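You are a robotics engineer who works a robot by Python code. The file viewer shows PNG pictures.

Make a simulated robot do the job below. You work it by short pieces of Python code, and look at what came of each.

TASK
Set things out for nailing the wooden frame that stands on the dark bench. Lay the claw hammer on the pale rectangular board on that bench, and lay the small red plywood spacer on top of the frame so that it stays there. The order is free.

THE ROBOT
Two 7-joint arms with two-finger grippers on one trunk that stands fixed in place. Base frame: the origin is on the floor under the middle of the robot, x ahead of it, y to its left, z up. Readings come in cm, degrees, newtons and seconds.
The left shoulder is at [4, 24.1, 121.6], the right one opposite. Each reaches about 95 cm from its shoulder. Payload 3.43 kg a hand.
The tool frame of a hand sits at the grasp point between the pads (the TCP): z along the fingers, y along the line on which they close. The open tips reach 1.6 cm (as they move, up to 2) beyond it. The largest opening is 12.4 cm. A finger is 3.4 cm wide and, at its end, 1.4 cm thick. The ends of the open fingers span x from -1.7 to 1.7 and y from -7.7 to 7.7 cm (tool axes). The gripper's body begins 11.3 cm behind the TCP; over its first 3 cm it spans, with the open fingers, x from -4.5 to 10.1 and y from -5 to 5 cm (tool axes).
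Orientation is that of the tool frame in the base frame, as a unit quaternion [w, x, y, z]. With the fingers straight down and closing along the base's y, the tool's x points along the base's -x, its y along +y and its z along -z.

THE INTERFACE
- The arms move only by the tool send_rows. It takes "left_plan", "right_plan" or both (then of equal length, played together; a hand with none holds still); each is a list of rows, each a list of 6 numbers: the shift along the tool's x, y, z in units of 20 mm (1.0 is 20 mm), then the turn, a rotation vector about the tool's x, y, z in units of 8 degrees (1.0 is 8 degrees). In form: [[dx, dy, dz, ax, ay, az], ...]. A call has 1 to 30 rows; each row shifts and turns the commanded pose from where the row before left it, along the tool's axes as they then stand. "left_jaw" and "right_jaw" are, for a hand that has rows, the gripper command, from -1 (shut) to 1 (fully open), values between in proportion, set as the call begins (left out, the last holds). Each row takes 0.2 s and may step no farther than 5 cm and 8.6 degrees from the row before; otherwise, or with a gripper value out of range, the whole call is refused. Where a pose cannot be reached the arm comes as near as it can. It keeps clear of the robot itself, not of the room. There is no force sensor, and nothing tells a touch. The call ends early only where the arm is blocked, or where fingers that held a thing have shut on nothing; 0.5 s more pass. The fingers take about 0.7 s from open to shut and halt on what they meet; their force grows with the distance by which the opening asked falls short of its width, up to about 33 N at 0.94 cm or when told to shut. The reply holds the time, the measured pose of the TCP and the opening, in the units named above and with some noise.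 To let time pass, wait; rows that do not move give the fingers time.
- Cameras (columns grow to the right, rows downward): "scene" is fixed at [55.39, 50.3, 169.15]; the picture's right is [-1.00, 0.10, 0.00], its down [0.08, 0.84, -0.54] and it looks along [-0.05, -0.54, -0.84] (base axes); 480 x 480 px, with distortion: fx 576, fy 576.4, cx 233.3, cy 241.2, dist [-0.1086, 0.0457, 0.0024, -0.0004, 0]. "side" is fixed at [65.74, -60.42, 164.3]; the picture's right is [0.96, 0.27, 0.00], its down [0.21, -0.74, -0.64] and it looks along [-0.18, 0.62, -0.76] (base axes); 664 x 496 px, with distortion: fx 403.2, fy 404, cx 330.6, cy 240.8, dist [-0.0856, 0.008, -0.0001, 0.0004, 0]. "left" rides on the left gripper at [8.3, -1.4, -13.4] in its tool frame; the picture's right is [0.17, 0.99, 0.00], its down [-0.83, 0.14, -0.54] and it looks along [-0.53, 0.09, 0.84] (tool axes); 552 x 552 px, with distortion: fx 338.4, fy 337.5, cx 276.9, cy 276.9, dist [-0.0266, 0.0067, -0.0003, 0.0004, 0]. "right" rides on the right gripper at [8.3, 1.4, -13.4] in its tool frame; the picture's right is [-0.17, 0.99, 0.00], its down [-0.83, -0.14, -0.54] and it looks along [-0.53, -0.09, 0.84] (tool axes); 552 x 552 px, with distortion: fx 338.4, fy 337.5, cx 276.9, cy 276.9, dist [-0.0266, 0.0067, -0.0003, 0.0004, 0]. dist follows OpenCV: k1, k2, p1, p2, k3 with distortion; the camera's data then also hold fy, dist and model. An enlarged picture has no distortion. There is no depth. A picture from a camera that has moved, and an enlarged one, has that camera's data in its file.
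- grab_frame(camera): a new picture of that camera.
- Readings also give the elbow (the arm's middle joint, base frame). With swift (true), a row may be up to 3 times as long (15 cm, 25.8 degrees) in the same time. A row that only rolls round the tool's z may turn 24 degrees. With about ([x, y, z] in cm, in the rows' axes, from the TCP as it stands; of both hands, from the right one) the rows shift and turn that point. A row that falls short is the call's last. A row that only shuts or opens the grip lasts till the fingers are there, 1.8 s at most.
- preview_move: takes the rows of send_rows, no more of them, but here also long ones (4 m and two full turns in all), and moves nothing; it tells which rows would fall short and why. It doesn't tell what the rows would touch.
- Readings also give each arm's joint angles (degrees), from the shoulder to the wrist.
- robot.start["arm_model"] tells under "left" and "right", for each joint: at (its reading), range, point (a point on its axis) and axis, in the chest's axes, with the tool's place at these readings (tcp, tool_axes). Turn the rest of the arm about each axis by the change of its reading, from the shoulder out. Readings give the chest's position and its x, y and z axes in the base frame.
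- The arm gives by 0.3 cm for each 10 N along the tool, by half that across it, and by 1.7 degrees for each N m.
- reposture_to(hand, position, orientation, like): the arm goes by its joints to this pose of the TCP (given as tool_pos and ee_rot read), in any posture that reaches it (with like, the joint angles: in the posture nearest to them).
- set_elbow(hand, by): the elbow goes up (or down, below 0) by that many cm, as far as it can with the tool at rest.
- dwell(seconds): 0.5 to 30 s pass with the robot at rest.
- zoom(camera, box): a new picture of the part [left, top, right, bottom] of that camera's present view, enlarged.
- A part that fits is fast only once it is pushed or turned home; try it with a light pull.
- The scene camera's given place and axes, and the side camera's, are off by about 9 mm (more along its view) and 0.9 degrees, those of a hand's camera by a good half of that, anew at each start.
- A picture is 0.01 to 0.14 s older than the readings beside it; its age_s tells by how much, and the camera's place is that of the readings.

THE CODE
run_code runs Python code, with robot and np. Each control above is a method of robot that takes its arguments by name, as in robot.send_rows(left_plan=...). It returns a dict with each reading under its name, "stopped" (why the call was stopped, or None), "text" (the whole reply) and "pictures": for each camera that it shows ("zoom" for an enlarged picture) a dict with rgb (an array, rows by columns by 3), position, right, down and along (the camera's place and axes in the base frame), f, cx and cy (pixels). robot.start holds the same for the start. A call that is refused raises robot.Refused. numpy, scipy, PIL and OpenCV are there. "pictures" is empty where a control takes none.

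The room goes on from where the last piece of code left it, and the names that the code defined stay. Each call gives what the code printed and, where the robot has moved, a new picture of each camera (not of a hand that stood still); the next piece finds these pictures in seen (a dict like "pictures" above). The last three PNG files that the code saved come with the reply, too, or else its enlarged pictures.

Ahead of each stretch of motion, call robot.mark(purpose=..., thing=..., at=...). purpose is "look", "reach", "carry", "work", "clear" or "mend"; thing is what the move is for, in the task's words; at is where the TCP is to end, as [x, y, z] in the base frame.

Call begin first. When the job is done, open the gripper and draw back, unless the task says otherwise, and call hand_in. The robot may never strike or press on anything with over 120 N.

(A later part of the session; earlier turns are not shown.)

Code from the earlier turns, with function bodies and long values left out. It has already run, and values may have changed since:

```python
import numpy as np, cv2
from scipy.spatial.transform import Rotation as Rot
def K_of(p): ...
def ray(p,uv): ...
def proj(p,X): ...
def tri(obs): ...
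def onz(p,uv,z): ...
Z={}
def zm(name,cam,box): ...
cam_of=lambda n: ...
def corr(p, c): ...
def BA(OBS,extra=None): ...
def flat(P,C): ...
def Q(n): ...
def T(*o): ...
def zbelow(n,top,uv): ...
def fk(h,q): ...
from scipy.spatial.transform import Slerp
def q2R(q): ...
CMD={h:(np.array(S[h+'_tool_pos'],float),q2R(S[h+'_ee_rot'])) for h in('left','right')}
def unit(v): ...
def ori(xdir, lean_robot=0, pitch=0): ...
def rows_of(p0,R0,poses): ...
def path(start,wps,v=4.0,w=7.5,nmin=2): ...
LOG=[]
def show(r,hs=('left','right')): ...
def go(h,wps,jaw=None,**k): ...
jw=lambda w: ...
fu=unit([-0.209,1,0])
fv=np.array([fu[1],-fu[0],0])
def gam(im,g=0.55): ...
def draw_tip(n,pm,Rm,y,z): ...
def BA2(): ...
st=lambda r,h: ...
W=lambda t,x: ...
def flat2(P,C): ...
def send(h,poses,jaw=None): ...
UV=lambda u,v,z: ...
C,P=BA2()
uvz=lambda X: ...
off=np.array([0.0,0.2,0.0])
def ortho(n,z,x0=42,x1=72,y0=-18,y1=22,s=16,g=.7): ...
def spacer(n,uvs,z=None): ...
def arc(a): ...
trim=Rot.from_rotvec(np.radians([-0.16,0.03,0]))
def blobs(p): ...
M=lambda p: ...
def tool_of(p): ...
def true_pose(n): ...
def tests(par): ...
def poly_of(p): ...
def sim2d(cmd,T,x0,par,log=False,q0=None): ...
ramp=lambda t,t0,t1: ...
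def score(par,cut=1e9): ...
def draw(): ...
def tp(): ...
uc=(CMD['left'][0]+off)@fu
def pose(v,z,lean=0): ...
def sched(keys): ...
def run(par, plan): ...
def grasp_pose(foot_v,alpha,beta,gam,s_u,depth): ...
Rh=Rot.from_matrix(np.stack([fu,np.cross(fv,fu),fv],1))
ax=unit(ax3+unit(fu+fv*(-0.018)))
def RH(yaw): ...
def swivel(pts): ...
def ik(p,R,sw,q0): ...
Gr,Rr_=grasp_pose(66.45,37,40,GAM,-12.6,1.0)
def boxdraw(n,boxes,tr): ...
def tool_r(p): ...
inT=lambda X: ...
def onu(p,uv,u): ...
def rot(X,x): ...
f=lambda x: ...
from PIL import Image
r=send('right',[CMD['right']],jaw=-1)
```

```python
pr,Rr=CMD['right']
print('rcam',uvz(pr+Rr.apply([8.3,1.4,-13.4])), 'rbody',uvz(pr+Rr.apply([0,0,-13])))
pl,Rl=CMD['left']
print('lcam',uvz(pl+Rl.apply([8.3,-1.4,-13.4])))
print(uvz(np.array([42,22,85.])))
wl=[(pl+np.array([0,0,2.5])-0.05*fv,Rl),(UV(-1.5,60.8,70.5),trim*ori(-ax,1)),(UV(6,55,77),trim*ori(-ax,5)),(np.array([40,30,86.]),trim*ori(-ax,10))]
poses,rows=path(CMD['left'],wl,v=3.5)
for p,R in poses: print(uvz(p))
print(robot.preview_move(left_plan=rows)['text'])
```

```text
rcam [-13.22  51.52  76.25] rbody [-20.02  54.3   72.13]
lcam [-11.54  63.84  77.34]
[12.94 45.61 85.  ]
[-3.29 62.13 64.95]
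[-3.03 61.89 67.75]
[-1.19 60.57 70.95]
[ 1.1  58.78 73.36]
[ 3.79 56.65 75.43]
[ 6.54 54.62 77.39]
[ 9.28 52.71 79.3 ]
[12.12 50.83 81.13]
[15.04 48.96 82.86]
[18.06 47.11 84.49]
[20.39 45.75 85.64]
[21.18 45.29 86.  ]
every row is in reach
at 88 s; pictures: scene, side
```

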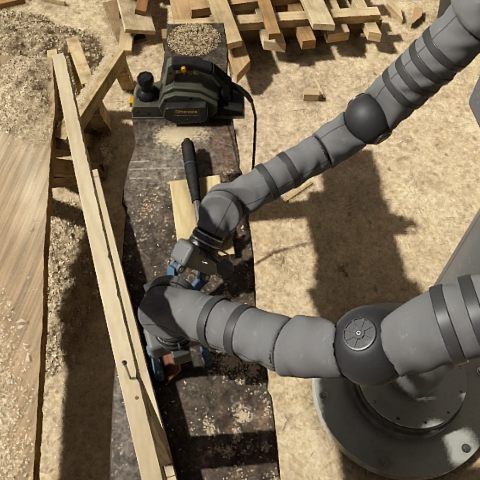

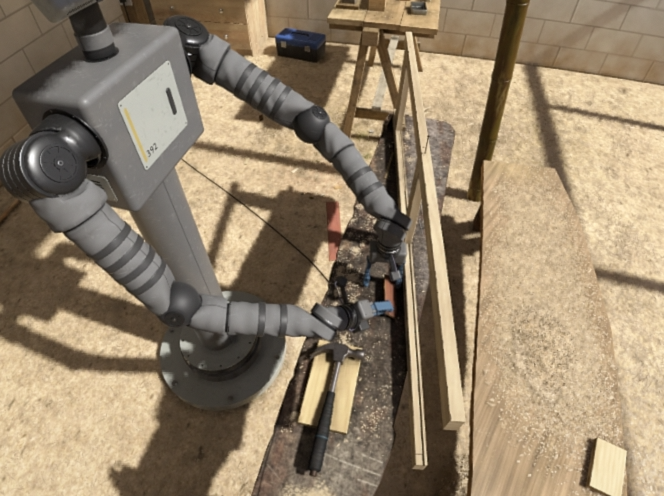

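```python
robot.mark(purpose='clear',thing='red plywood spacer',at=[40,30,86])
r=go('left',wl,v=3.5)
print(r['right_gripper_width'], r['right_tool_pos'])
zm('sd_g2','side',[350,270,420,340]); zm('sc_g2','scene',[125,260,235,370]); zm('r_g2','right',[130,0,460,330])
```

```text
12 rows
t 91.1 stopped None
left [39.8, 30.08, 86.08] cmd [40. 30. 86.] dR [ 0.07 -0.    0.04] w 7.96 q [76.2, 69.4, -96.5, 132.5, -144.3, 91.9, -38.2] elbow [19.43, 57.49, 117.48]
0.52 [64.13, 0.06, 65.0]
at 91 s; pictures: scene, left, side, sd_g2.png, sc_g2.png, r_g2.png
```

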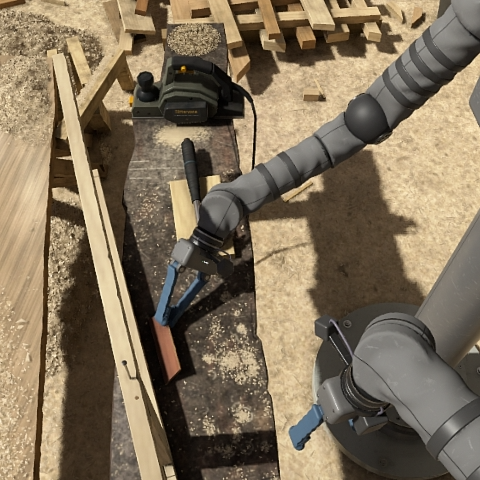

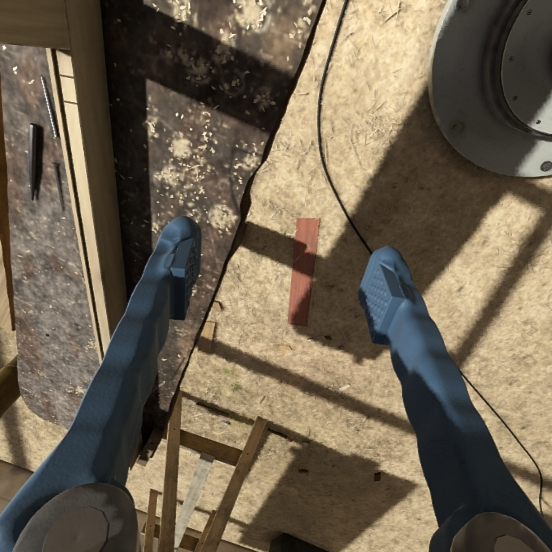

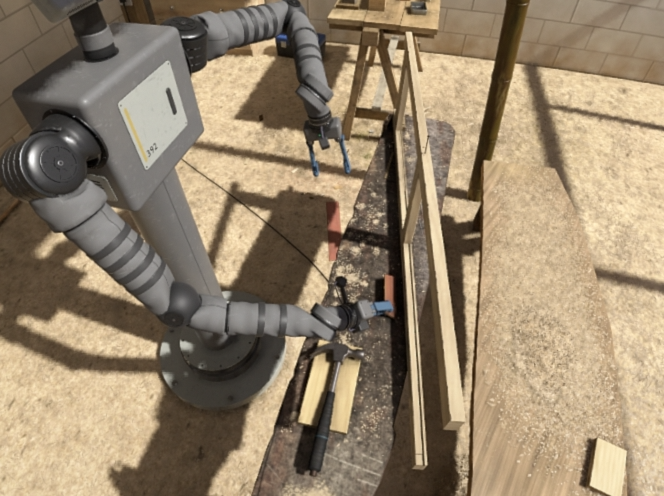

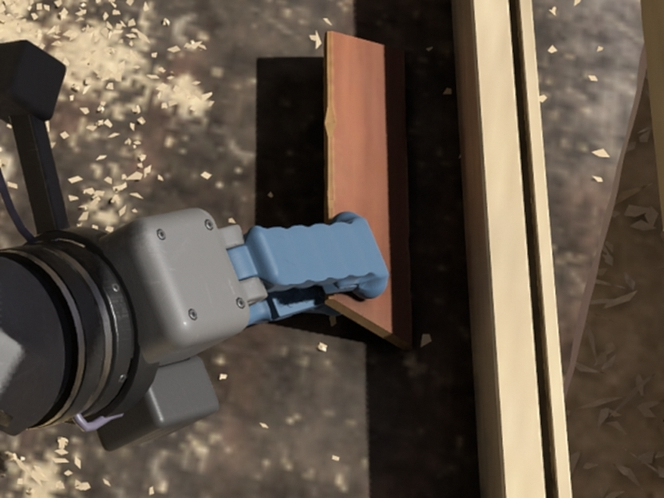

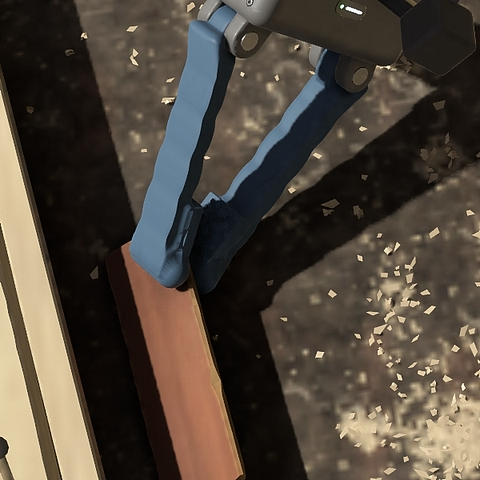

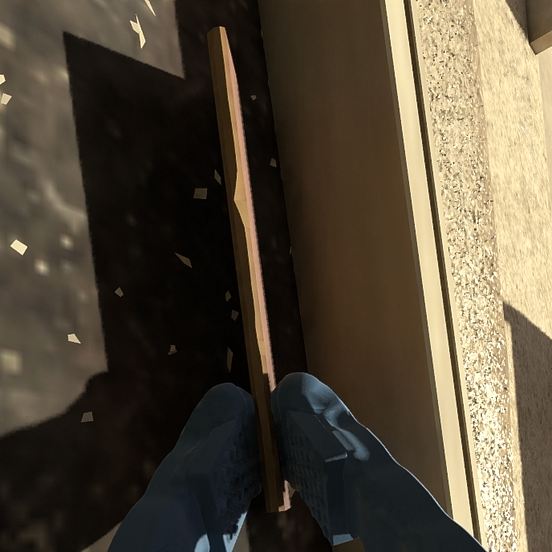

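```python
zm('sc_g3','scene',[128,306,208,386]); zm('sd_g3','side',[355,270,425,322])
print(Z['sc_g3']['rgb'].shape, Z['sd_g3']['rgb'].shape)
print(Rh.as_matrix())
```

```text
(480, 480, 3) (498, 664, 3)
[[-0.20457963  0.          0.97884992]
 [ 0.97884992  0.          0.20457963]
 [ 0.          1.          0.        ]]
at 91 s; pictures: sc_g3.png, sd_g3.png
```

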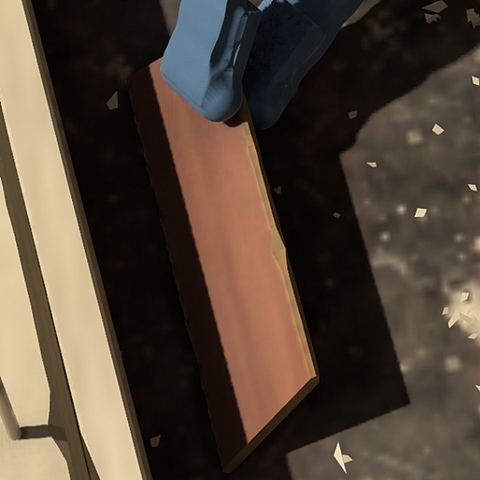

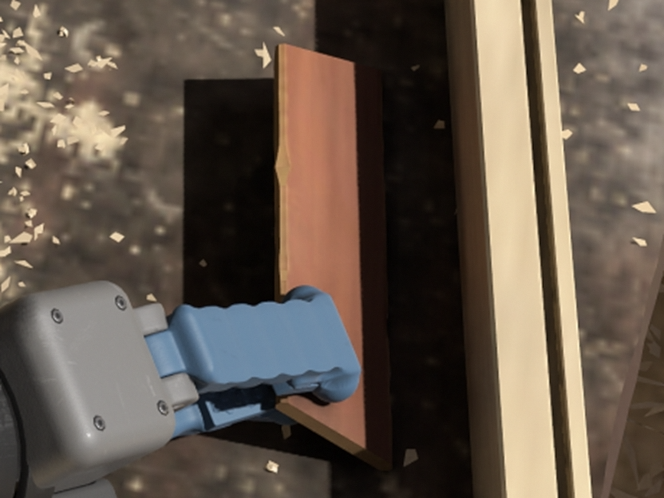

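```python
def bright(n,g=0.45,s=2):
    a=(255*(Z[n]['rgb']/255.)**g).astype(np.uint8)
    im=Image.fromarray(a);im=im.resize((im.width*s,im.height*s),Image.BICUBIC);im.save(n+'_b.png')
bright('sc_g3');bright('sd_g3')
```

```text
at 91 s; pictures: sc_g3_b.png, sd_g3_b.png
```

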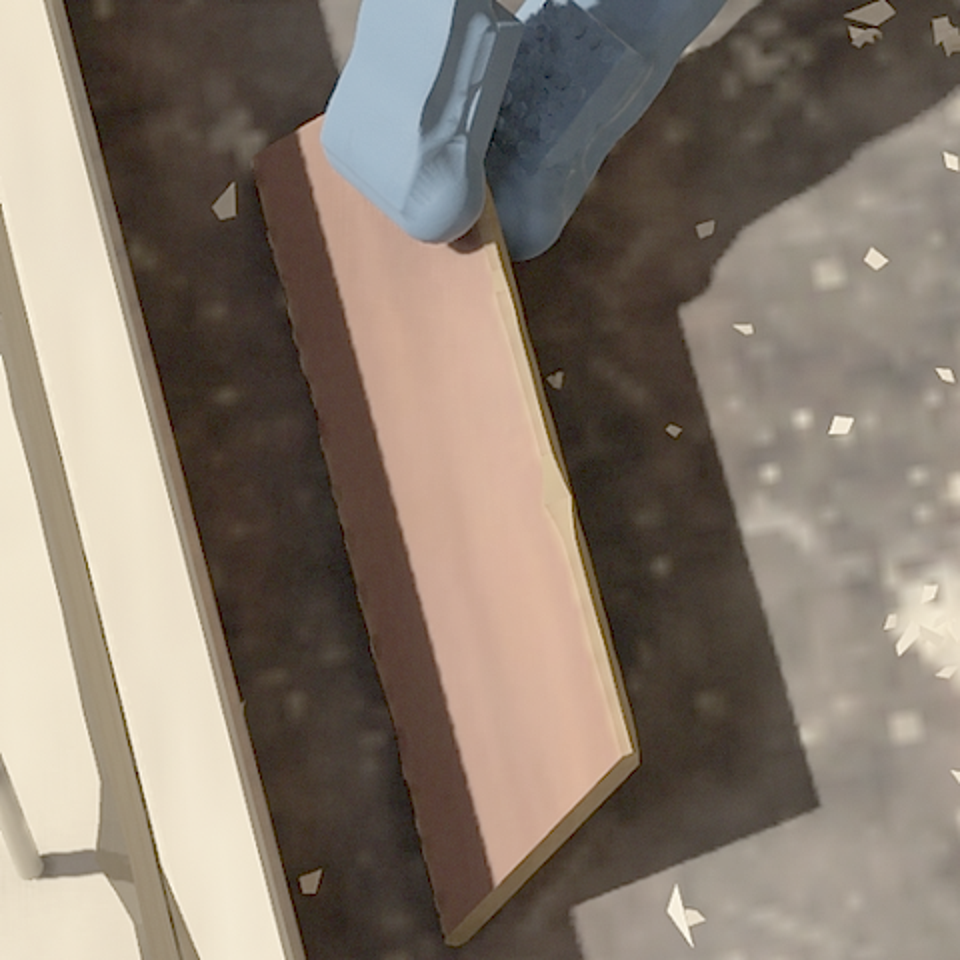

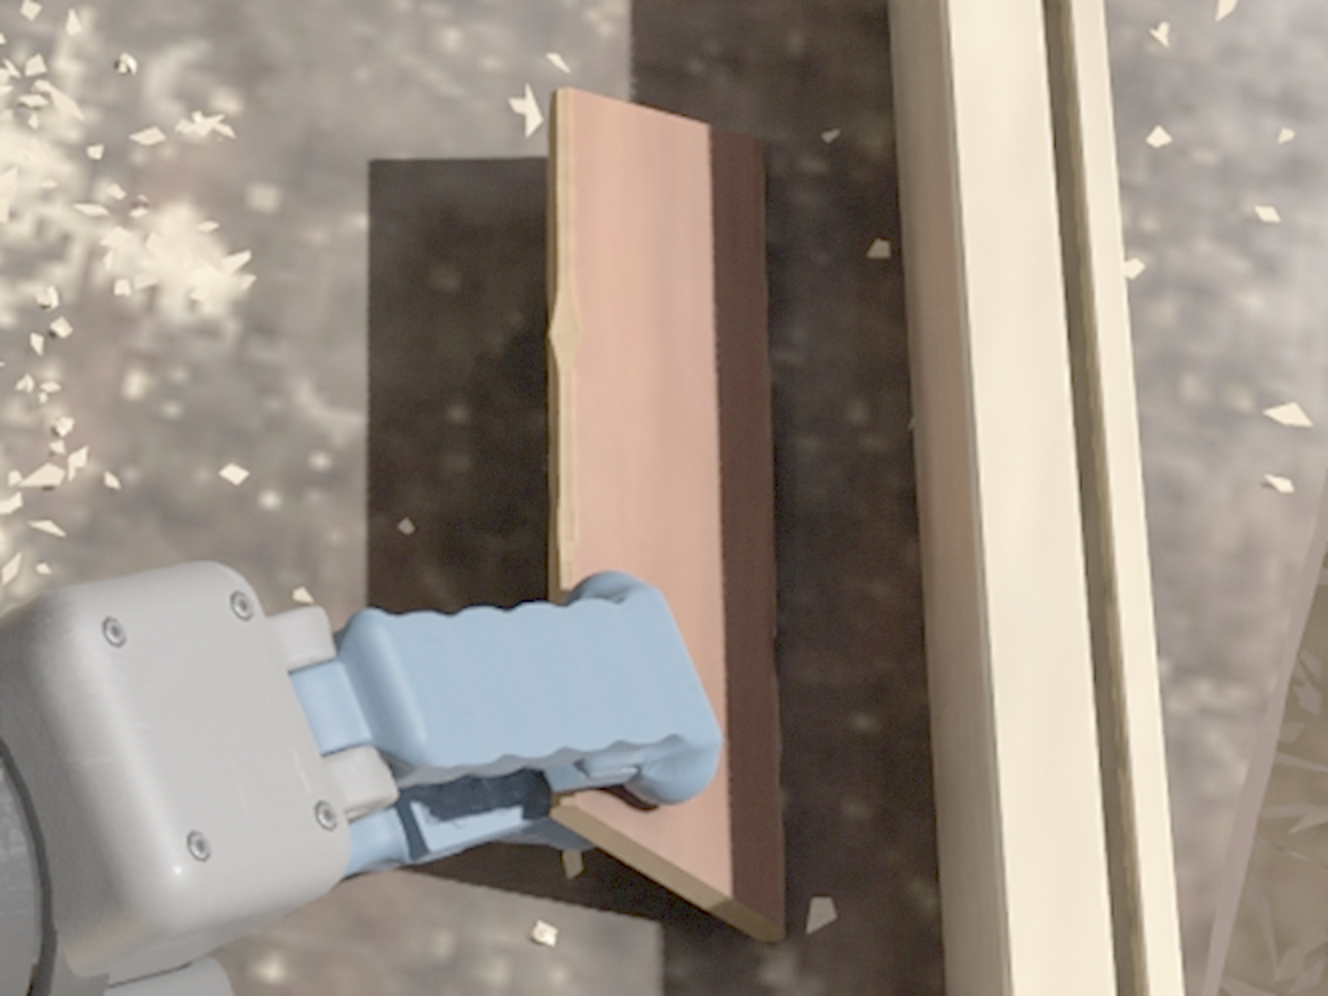

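```python
h2=lambda x,y:((x+0.5)/2-0.5,(y+0.5)/2-0.5)
obs={'N+':(h2(626,754),h2(570,88)),'F+':(h2(446,936),h2(765,143)),'F-':(h2(256,160),h2(785,928)),'notch':(h2(569,497),h2(552,335)),'tipA':(h2(325,160),h2(722,738)),'tipB':(h2(405,230),h2(660,592))}
pm=np.array([64.14,0.08,65.0]);Rm=st(LOG[-1],'right')[1]
Sx={}
for k,(a,b) in obs.items():
    X,e=T(('sc_g3',a),('sd_g3',b));Sx[k]=X
    print(k,X,e,uvz(X),'tool',Rm.inv().apply(X-pm).round(2))
n=np.cross(Sx['F+']-Sx['F-'],Sx['N+']-Sx['F+']);n/=np.linalg.norm(n)
o,d=ray(Q('sd_g3'),h2(570,803));X=o+d*((Sx['F-']-o)@n)/(d@n);Sx['N-']=X
print('N-',X,uvz(X),Rm.inv().apply(X-pm).round(2))
print('normal tool',Rm.inv().apply(n))
for a,b in [('N+','F+'),('F+','F-'),('F-','N-'),('N-','N+')]: print(a,b,np.linalg.norm(Sx[a]-Sx[b]))
c=np.mean([Sx[k] for k in ['N+','F+','F-','N-']],0);print('c',Rm.inv().apply(c-pm))
```

```text
N+ [62.   11.23 65.27] [0.03, 0.03] [-1.69 62.99 65.27] tool [9.65 0.37 5.97]
F+ [65.18 12.97 62.59] [0.01, 0.01] [-0.64 66.45 62.59] tool [ 8.23  0.5  10.25]
F- [67.95 -1.05 62.48] [0.03, 0.03] [-14.93  66.3   62.48] tool [-3.87  0.26  2.66]
notch [62.67  6.7  65.05] [0.02, 0.02] [-6.26 62.72 65.05] tool [5.81 0.01 3.5 ]
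tipA [66.47  0.32 65.1 ] [0.0, 0.0] [-13.29  65.13  65.1 ] tool [-1.13  1.55  1.35]
tipB [65.11  2.08 65.85] [0.0, 0.0] [-11.28  64.16  65.85] tool [1.22 1.53 1.36]
N- [64.49877496 -1.43706398 65.1736107 ] [-14.6   62.84  65.17] [-1.28  0.15 -0.89]
normal tool [-2.56672003e-04  9.99524536e-01 -3.08323934e-02]
N+ F+ 4.508037266926706
F+ F- 14.291444993421765
F- N- 4.395032581182655
N- N+ 12.911532720224068
c [3.18202817 0.3216837  4.49682   ]
at 91 s; pictures: none, as the robot has not moved
```

```python
ST=np.array([[-1.28,0,-0.89],[9.65,0,5.97],[8.23,0,10.25],[-3.87,0,2.66]]);SC=np.array([3.2,0,4.52])
def carry(u,yaw):
    R1=RH(yaw);sl=Slerp([0,1],Rot.concatenate([Rr_,R1]))
    vt=69.85-R1.apply(SC)@fv
    p0=CMD['right'][0]
    return [(p0+np.array([0,0,3.5])-1.5*fv-0.5*fu,Rr_),(UV(-17,58.5,77),sl(0.2)),(UV((u-17)/2-1,56.5,91),sl(0.65)),(UV(u+1,57.5,102),sl(0.97)),(UV(u,61,104.3),R1),(UV(u,vt,103.6),R1)]
for u,yaw in [(-30,7),(-30,5),(-34,5),(-34,3)]:
    w=carry(u,yaw);poses,rows=path(CMD['right'],w,v=3.5,w=6)
    print(u,yaw,len(rows),robot.preview_move(right_plan=rows)['text'])
w=carry(-32,5);poses,rows=path(CMD['right'],w,v=3.5,w=6)
for p,R in poses:
    c=np.array([uvz(p+R.apply(s)) for s in ST]);i=c[:,1].argmax()
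    print(uvz(p),'far corner',c[i],'minz',c[:,2].min(),'wrist',uvz(p+R.apply([0,0,-28])))
```

```text
-30 7 16 every row is in reach
-30 5 16 every row is in reach
-34 5 17 every row is in reach
-34 3 17 every row is in reach
[-13.15  62.34  65.83] far corner [-15.    65.65  63.06] minz 63.05 wrist [-28.1   44.25  81.09]
[-13.5   61.34  68.16] far corner [-15.35  64.65  65.39] minz 65.38 wrist [-28.45  43.25  83.42]
[-14.38  60.2   71.23] far corner [-2.07 63.91 68.47] minz 68.47 wrist [-28.65  41.04  85.84]
[-15.66  59.13  74.27] far corner [-3.51 63.38 71.56] minz 71.56 wrist [-29.11  38.82  88.07]
[-17.13  58.46  77.26] far corner [-5.17 63.25 74.64] minz 74.64 wrist [-29.72  37.04  90.16]
[-18.79  58.04  80.18] far corner [-7.08 63.49 77.71] minz 77.71 wrist [-30.25  35.32  91.86]
[-20.6   57.59  83.05] far corner [-9.18 63.69 80.77] minz 80.77 wrist [-30.91  33.71  93.41]
[-22.47  57.16  85.91] far corner [-11.36  63.88  83.87] minz 83.87 wrist [-31.59  32.24  94.85]
[-24.27  56.76  88.8 ] far corner [-13.48  64.07  87.04] minz 87.04 wrist [-32.18  30.96  96.25]
[-25.9   56.43  91.76] far corner [-15.46  64.28  90.32] minz 90.32 wrist [-32.62  29.89  97.67]
[-27.7   56.32  95.01] far corner [-17.6   64.67  93.91] minz 93.91 wrist [-33.25  29.23  99.38]
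[-29.45  56.55  98.27] far corner [-19.72  65.35  97.55] minz 97.55 wrist [-33.84  29.04 101.06]
[-30.73  57.17 101.14] far corner [-21.37  66.39 100.83] minz 100.83 wrist [-33.98  29.38 102.3 ]
[-31.49  58.94 103.5 ] far corner [-22.33  68.37 103.43] minz 103.43 wrist [-34.12  31.07 103.78]
[-32.15  62.16 104.29] far corner [-23.06  71.65 104.29] minz 104.29 wrist [-34.59  34.26 104.29]
[-32.09  64.72 103.92] far corner [-23.    74.21 103.92] minz 103.92 wrist [-34.53  36.82 103.92]
[-32.    65.63 103.6 ] far corner [-22.91  75.12 103.6 ] minz 103.6 wrist [-34.44  37.73 103.6 ]
at 91 s; pictures: scene, side
```

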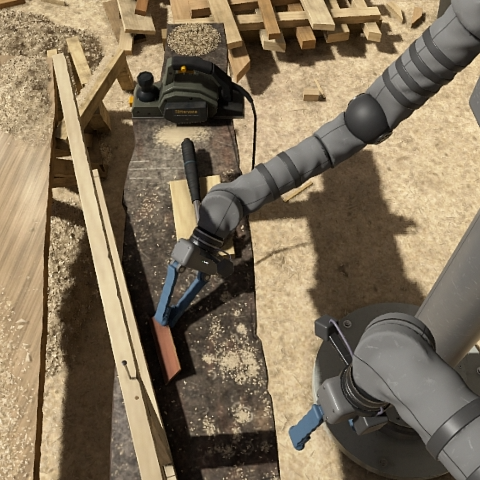

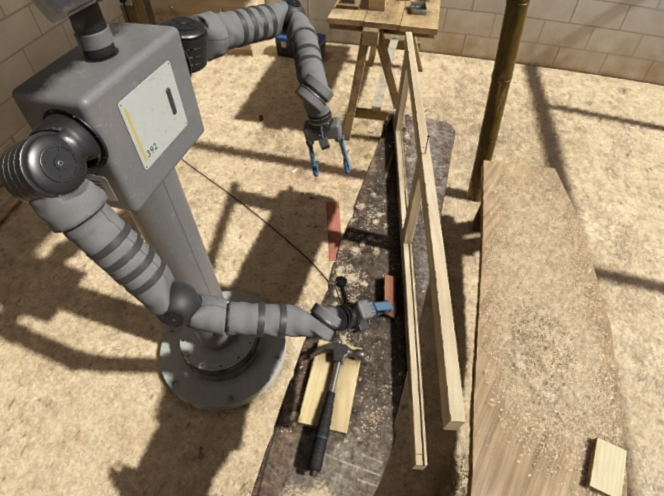

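```python
robot.mark(purpose='carry',thing='red plywood spacer',at=[float(x) for x in UV(-32,65.63,100.8)])
r=go('right',w,v=3.5,w=6)
print(r['right_gripper_width'])
def box_at(cam,X,half):
    p=robot.grab_frame(camera=cam)['pictures'][cam]
    n={'scene':'sc_t','side':'sd_t','right':'r_t','left':'l_t'}[cam];Z[n]=p
    uv=proj(Q(n),X)[0];return [int(uv[0]-half[0]),int(uv[1]-half[1]),int(uv[0]+half[0]),int(uv[1]+half[1])]
Xc=CMD['right'][0]+CMD['right'][1].apply(SC)
bsc=box_at('scene',Xc,(55,55));bsd=box_at('side',Xc,(64,48));print(bsc,bsd)
zm('sc_p1','scene',bsc);zm('sd_p1','side',bsd);zm('r_p1','right',[100,0,460,360])
```

```text
17 rows
t 94.9 stopped None
right [70.43, -17.86, 103.62] cmd [ 70.78 -17.9  103.6 ] dR [-0.24 -0.33 -0.19] w 0.47 q [17.2, 2.4, -0.9, 106.9, -162.7, 42.4, -122.0] elbow [18.0, -25.72, 87.47]
0.47
[19, 82, 129, 192] [382, 226, 510, 322]
at 95 s; pictures: scene, right, side, sc_p1.png, sd_p1.png, r_p1.png
```

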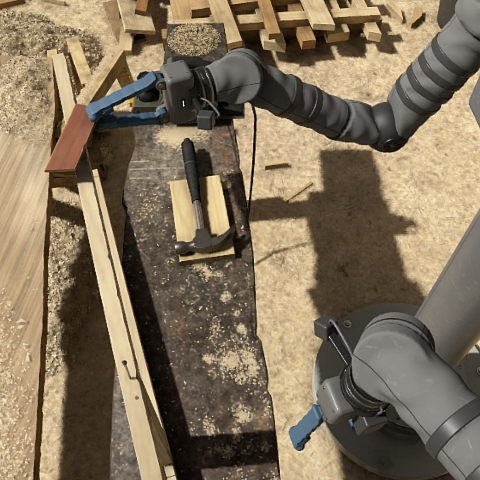

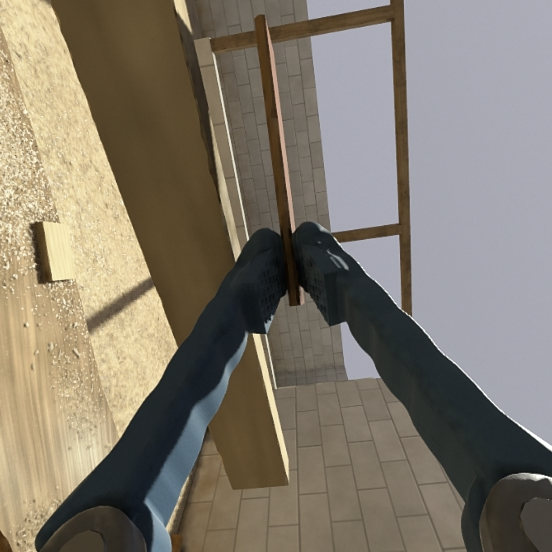

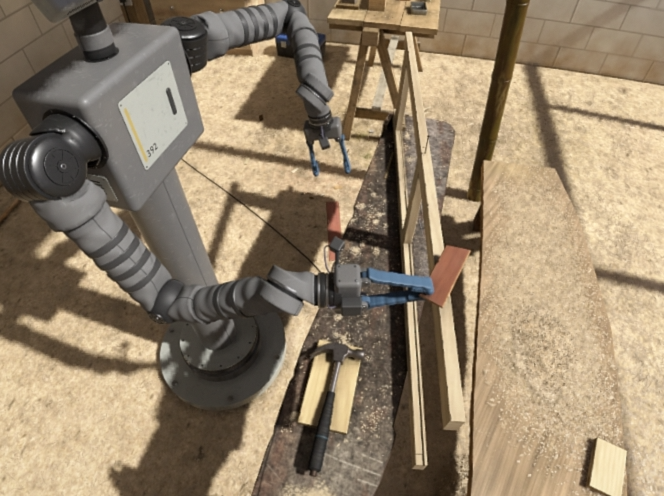

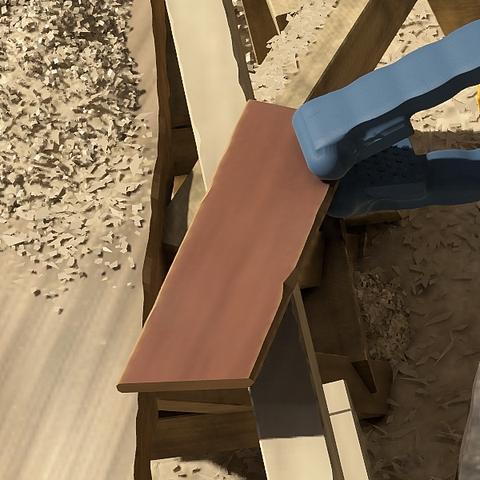

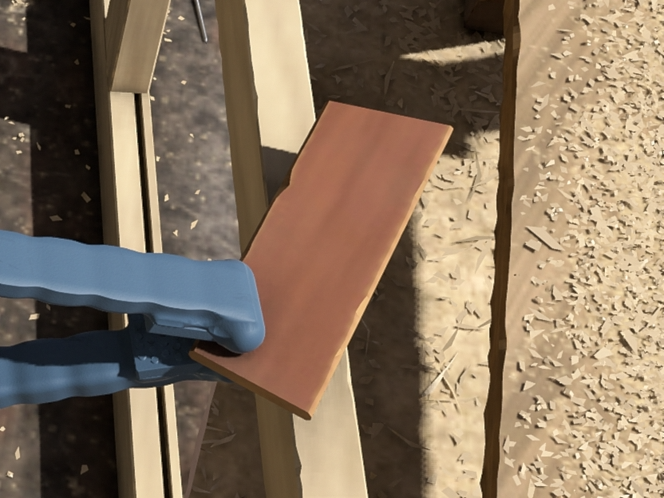

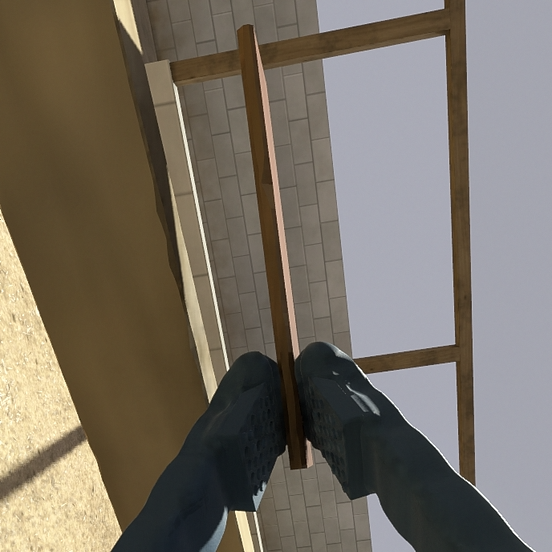

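```python
bright('sc_p1',0.7,2);bright('sd_p1',0.7,2)
zm('r_p2','right',[200,380,320,500])
print(P['Tp'],P['Tm'],uvz(P['Tp']),uvz(P['Tm']),uvz(P['Nb']),uvz(P['Dot']))
```

```text
[ 80.38316566 -38.01404601 100.52992611] [ 78.33580887 -38.40825292 100.47489129] [-53.65  70.91 100.53] [-53.62  68.82 100.47] [ 11.06  69.73 100.54] [ 13.66  69.5  100.62]
at 95 s; pictures: sc_p1_b.png, sd_p1_b.png, r_p2.png
```

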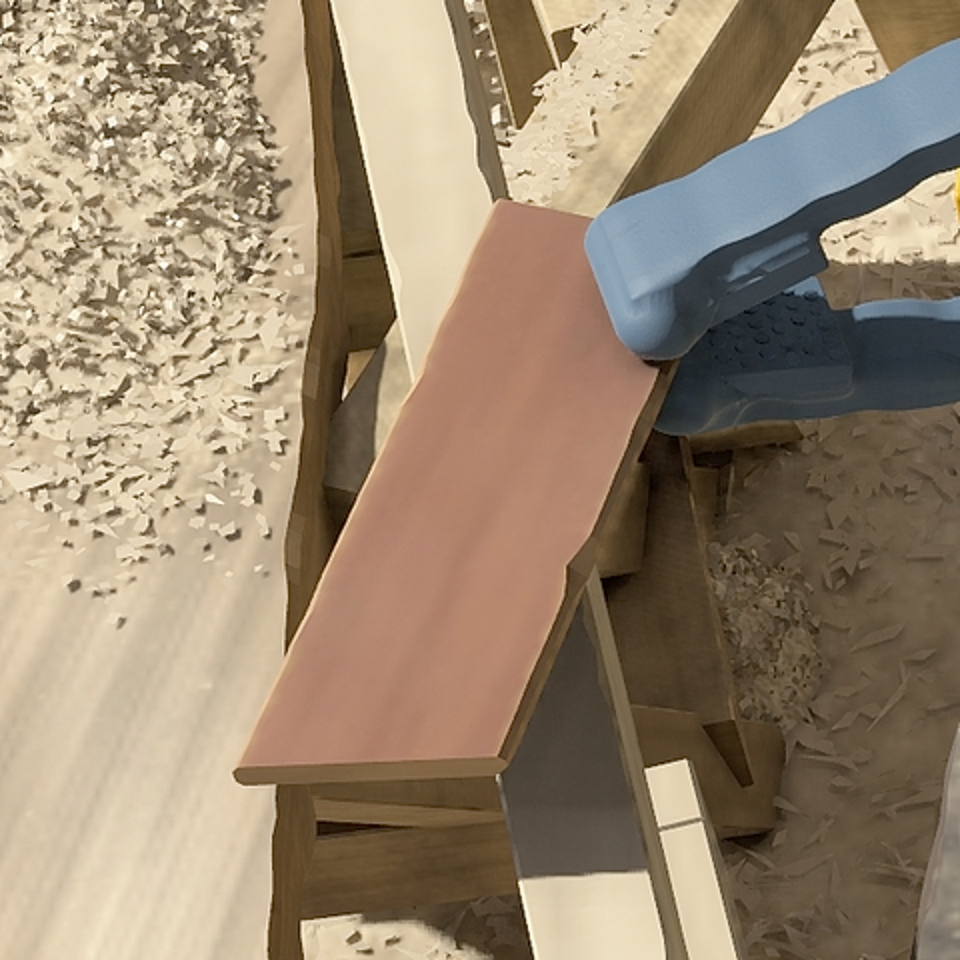

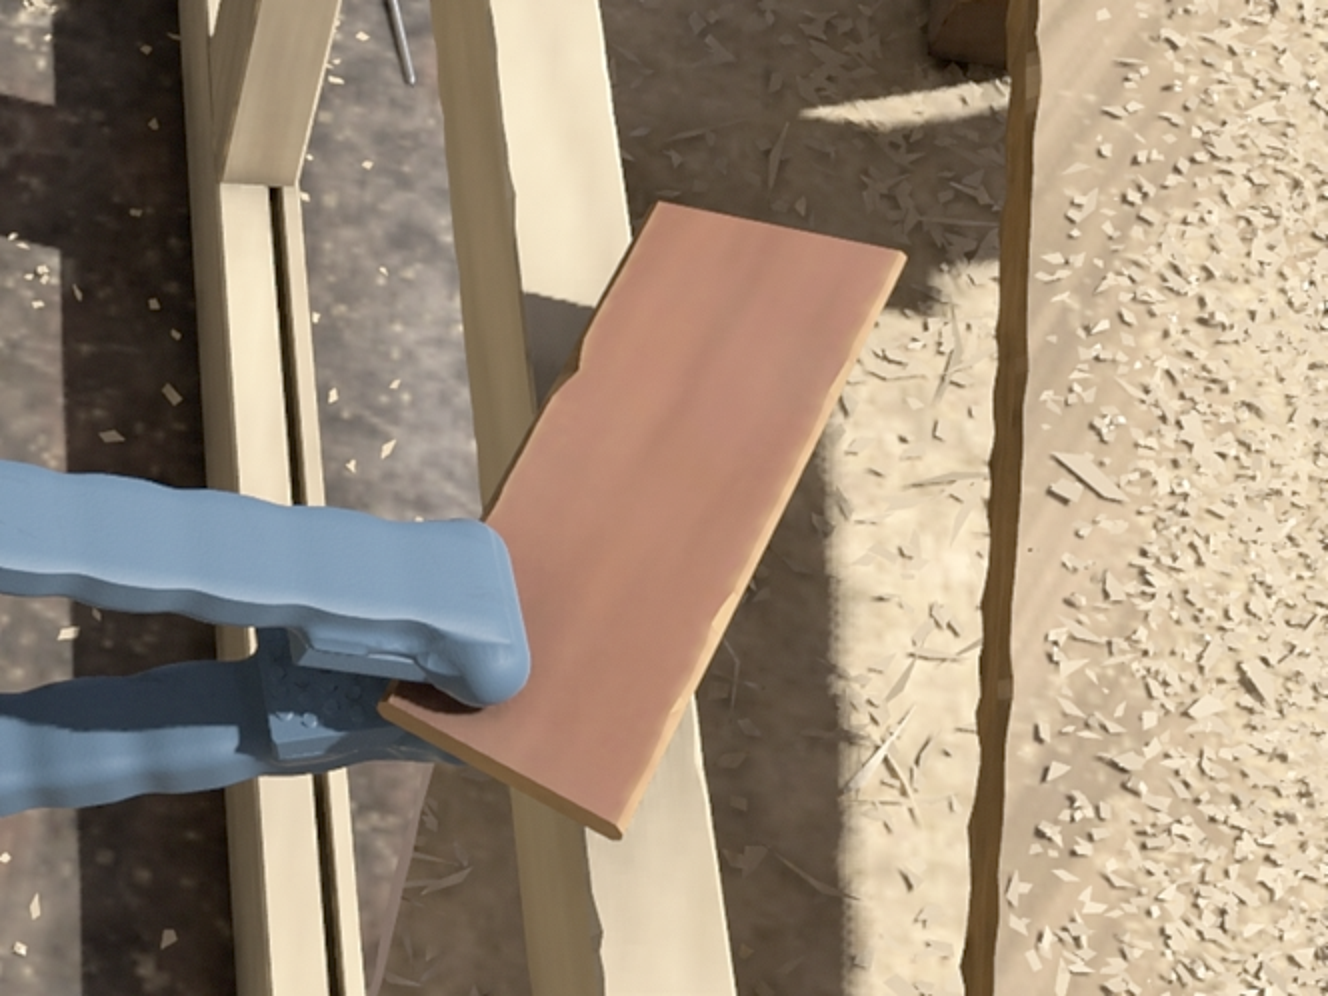

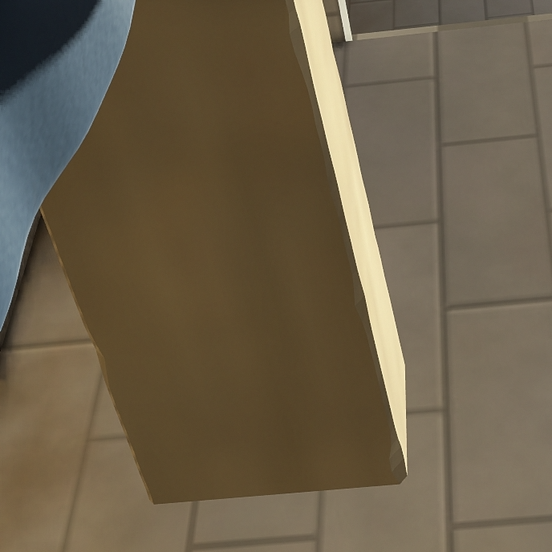

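```python
obs={'N+':(h2(499,757),h2(660,203)),'F+':(h2(238,767),h2(903,251)),'F-':(h2(500,200),h2(620,827)),'notch':(h2(567,568),h2(580,372)),'shadow':(h2(648,872),h2(523,293))}
S2={}
pt,Rt=tool_r(Z['r_p2']);print(uvz(pt),uvz(CMD['right'][0]))
for k,(a,b) in obs.items():
    X,e=T(('sc_p1',a),('sd_p1',b));S2[k]=X;print(k,X,e,uvz(X),CMD['right'][1].inv().apply(X-CMD['right'][0]).round(2))
S2['N-']=onz(Q('sd_p1'),h2(385,703),S2['F-'][2]);print('N-',uvz(S2['N-']))
def centroid(pts):
    a,b,c,d=pts;A1=np.linalg.norm(np.cross(b-a,c-a));A2=np.linalg.norm(np.cross(c-a,d-a))
    return (A1*(a+b+c)+A2*(a+c+d))/3/(A1+A2)
print('centroid',uvz(centroid([S2[k] for k in['N-','N+','F+','F-']])))
zt=S2['shadow'][2]
for n,pts in {'sc_p1':[(333,0),(385,270),(413,372),(519,878),(531,958),(447,0),(478,165),(612,700),(648,872),(667,958)],'sd_p1':[(490,0),(523,293),(586,830),(605,994),(600,0),(631,230),(697,700),(735,990)]}.items():
    for q in pts: print(n,q,uvz(onz(Q(n),h2(*q),zt)))
# hand camera: rail end corner, top edge
def onv(p,uv,v):
    o,d=ray(p,uv);return o+d*(v-o@fv)/(d@fv)
for q in [(407,477),(405,366),(153,504)]: print('end',uvz(onu(Q('r_p2'),q,-53.63)))
for q in [(115,25),(183,290),(205,400)]: print('near top',uvz(onv(Q('r_p1'),q,68.7)))
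for q in [(135,0),(148,65)]: print('far top',uvz(onv(Q('r_p1'),q,71.05)))
zm('r_p3','right',[150,0,330,180])
```

```text
[-31.89  65.4  103.62] [-32.    65.63 103.6 ]
N+ [ 73.61  -6.87 103.89] [0.01, 0.01] [-21.78  70.65 103.89] [9.74 0.29 5.89]
F+ [ 78.09  -6.95 104.07] [0.02, 0.02] [-22.78  75.02 104.07] [ 8.37  0.47 10.16]
F- [ 74.27 -20.84 103.85] [0.01, 0.01] [-35.59  68.44 103.85] [-3.82  0.25  2.49]
notch [ 72.6  -11.28 103.81] [0.03, 0.03] [-25.89  68.76 103.81] [5.81 0.21 3.65]
shadow [ 71.7   -6.85 100.43] [0.03, 0.03] [-21.37  68.78 100.43] [10.31 -3.17  4.07]
N- [-33.4   64.64 103.85]
centroid [-28.41  69.71 103.93]
sc_p1 (333, 0) [-46.32  71.03 100.43]
sc_p1 (385, 270) [-38.15  71.14 100.43]
sc_p1 (413, 372) [-35.19  71.03 100.43]
sc_p1 (519, 878) [-21.97  71.08 100.43]
sc_p1 (531, 958) [-20.07  71.17 100.43]
sc_p1 (447, 0) [-45.59  68.77 100.43]
sc_p1 (478, 165) [-40.54  68.91 100.43]
sc_p1 (612, 700) [-25.65  68.74 100.43]
sc_p1 (648, 872) [-21.39  68.82 100.43]
sc_p1 (667, 958) [-19.33  68.84 100.43]
sd_p1 (490, 0) [-13.52  68.78 100.43]
sd_p1 (523, 293) [-21.37  68.76 100.43]
sd_p1 (586, 830) [-33.59  68.76 100.43]
sd_p1 (605, 994) [-36.86  68.76 100.43]
sd_p1 (600, 0) [-13.36  71.09 100.43]
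sd_p1 (631, 230) [-19.6   71.06 100.43]
sd_p1 (697, 700) [-30.69  71.06 100.43]
sd_p1 (735, 990) [-36.62  71.01 100.43]
end [-53.63  68.77 100.55]
end [-53.63  70.93 100.55]
end [-53.63  68.65  95.75]
near top [-21.58  68.7  100.45]
near top [-28.54  68.7  100.59]
near top [-32.49  68.7  100.44]
far top [-20.59  71.05 100.67]
far top [-22.17  71.05 100.63]
at 95 s; pictures: r_p3.png
```

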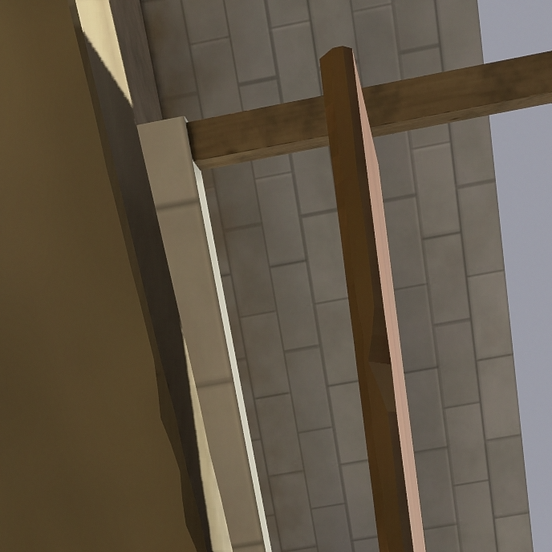

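```python
def on_vert(p,uv,A,B):
    o,d=ray(p,uv);n=np.cross(B-A,[0,0,1.]);return o+d*((A-o)@n)/(d@n)
q=Q('r_p3')
print('near bottom',[uvz(on_vert(q,x,S2['N-'],S2['N+'])) for x in [(320,62),(354,300),(388,550)]])
print('near top',[uvz(on_vert(q,x,S2['N-'],S2['N+'])) for x in [(354,60),(384,300),(415,550)]])
print('far top',[uvz(on_vert(q,x,S2['F-'],S2['F+'])) for x in [(372,128),(395,300),(425,550)]])
print('rail far',[uvz(onv(q,x,71.06)) for x in [(111,0),(137,118),(232,550)]])
print('rail near',[uvz(onv(q,x,68.8)) for x in [(76,0),(82,33),(208,550)]])
q=Q('r_p1')
print('N- bottom/top',[uvz(on_vert(q,x,S2['N-'],S2['N+'])) for x in [(290,467),(307,467)]],'F-',uvz(on_vert(q,(313,463),S2['F-'],S2['F+'])))
```

```text
near bottom [array([-21.88,  70.6 , 103.49]), array([-25.01,  68.98, 103.53]), array([-28.31,  67.27, 103.54])]
near top [array([-21.95,  70.56, 103.99]), array([-25.08,  68.94, 103.96]), array([-28.36,  67.24, 103.93])]
far top [array([-22.18,  75.32, 104.09]), array([-25.09,  73.83, 104.09]), array([-29.32,  71.66, 104.03])]
rail far [array([-20.6 ,  71.06, 100.56]), array([-22.04,  71.06, 100.56]), array([-28.65,  71.06, 100.52])]
rail near [array([-21.07,  68.8 , 100.55]), array([-21.41,  68.8 , 100.53]), array([-28.18,  68.8 , 100.57])]
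N- bottom/top [array([-33.23,  64.72, 103.35]), array([-33.29,  64.7 , 103.85])] F- [-35.57  68.45 103.98]
at 95 s; pictures: none, as the robot has not moved
```

```python
R1=CMD['right'][1];Xc=CMD['right'][0]+R1.apply(SC)
R2=Rot.from_rotvec(np.radians(1.0)*fu)*R1
pT=Xc+0.18*fv-np.array([0,0,2.95])-R2.apply(SC);print(uvz(pT))
p0=CMD['right'][0];sl=Slerp([0,1],Rot.concatenate([R1,R2]))
robot.mark(purpose='carry',thing='red plywood spacer',at=[float(x) for x in pT])
r=send('right',[(p0+(pT-p0)*s,sl(s)) for s in (0.2,0.52,0.78,0.93,1.0)])
zm('sc_p2','scene',[24,92,134,202]);zm('sd_p2','side',[378,234,506,330]);zm('r_p4','right',[130,0,450,320])
```

```text
[-32.    65.81 100.72]
t 96.3 stopped None
right [70.88, -17.97, 100.87] cmd [ 70.96 -17.86 100.72] dR [ 0.01 -0.43 -0.25] w 0.47 q [15.8, 3.0, -1.5, 104.2, -160.0, 38.7, -122.5] elbow [17.03, -26.07, 87.12]
at 96 s; pictures: scene, right, side, sc_p2.png, sd_p2.png, r_p4.png
```

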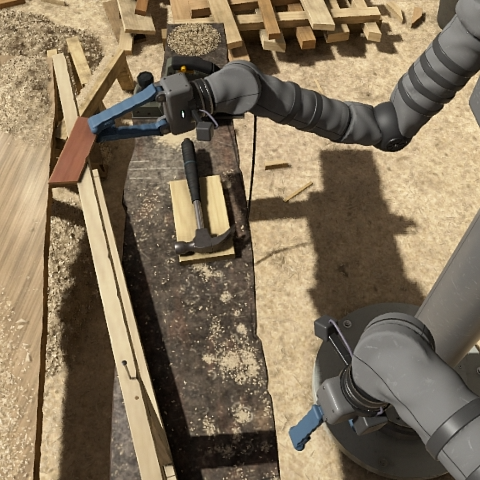

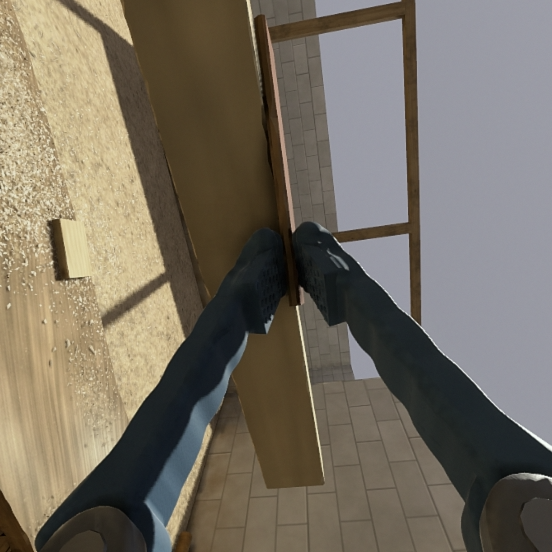

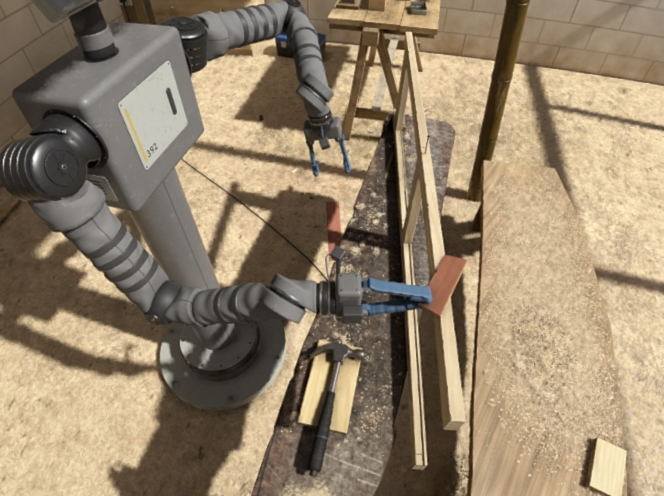

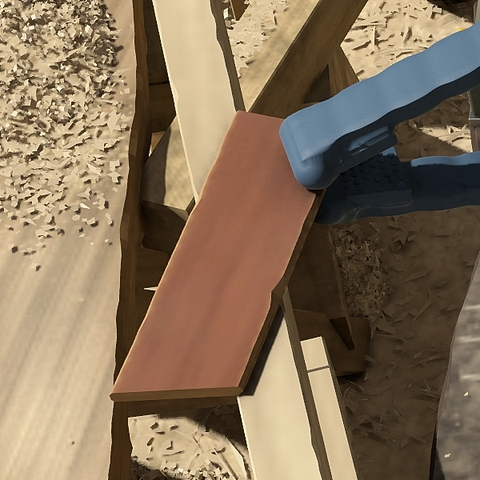

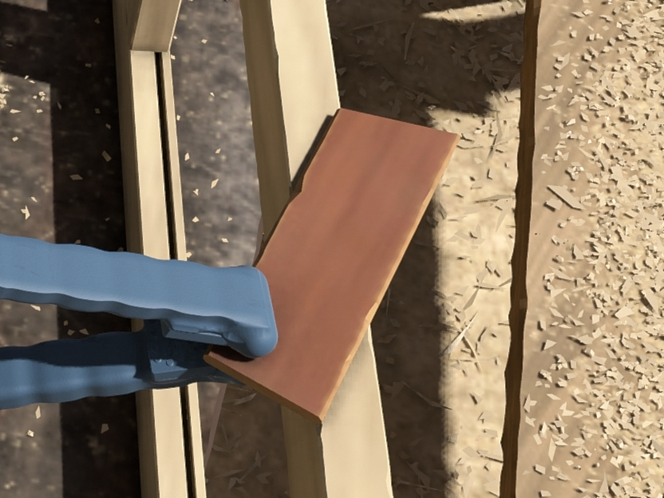

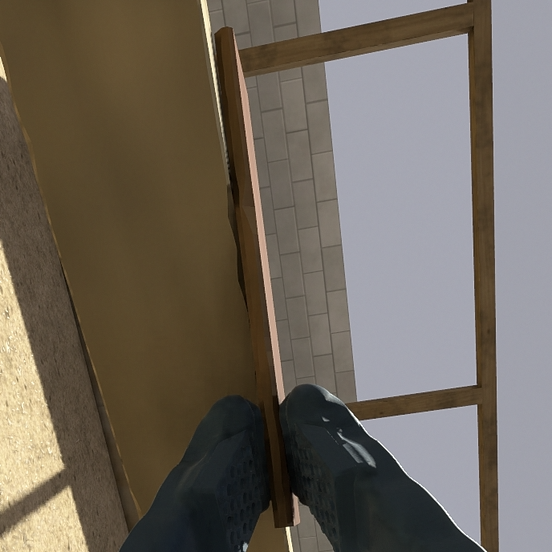

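```python
zm('r_p5','right',[215,5,315,105]);bright('r_p5',0.7,1);bright('sc_p2',0.7,2);bright('sd_p2',0.7,2)
```

```text
at 96 s; pictures: r_p5_b.png, sc_p2_b.png, sd_p2_b.png
```

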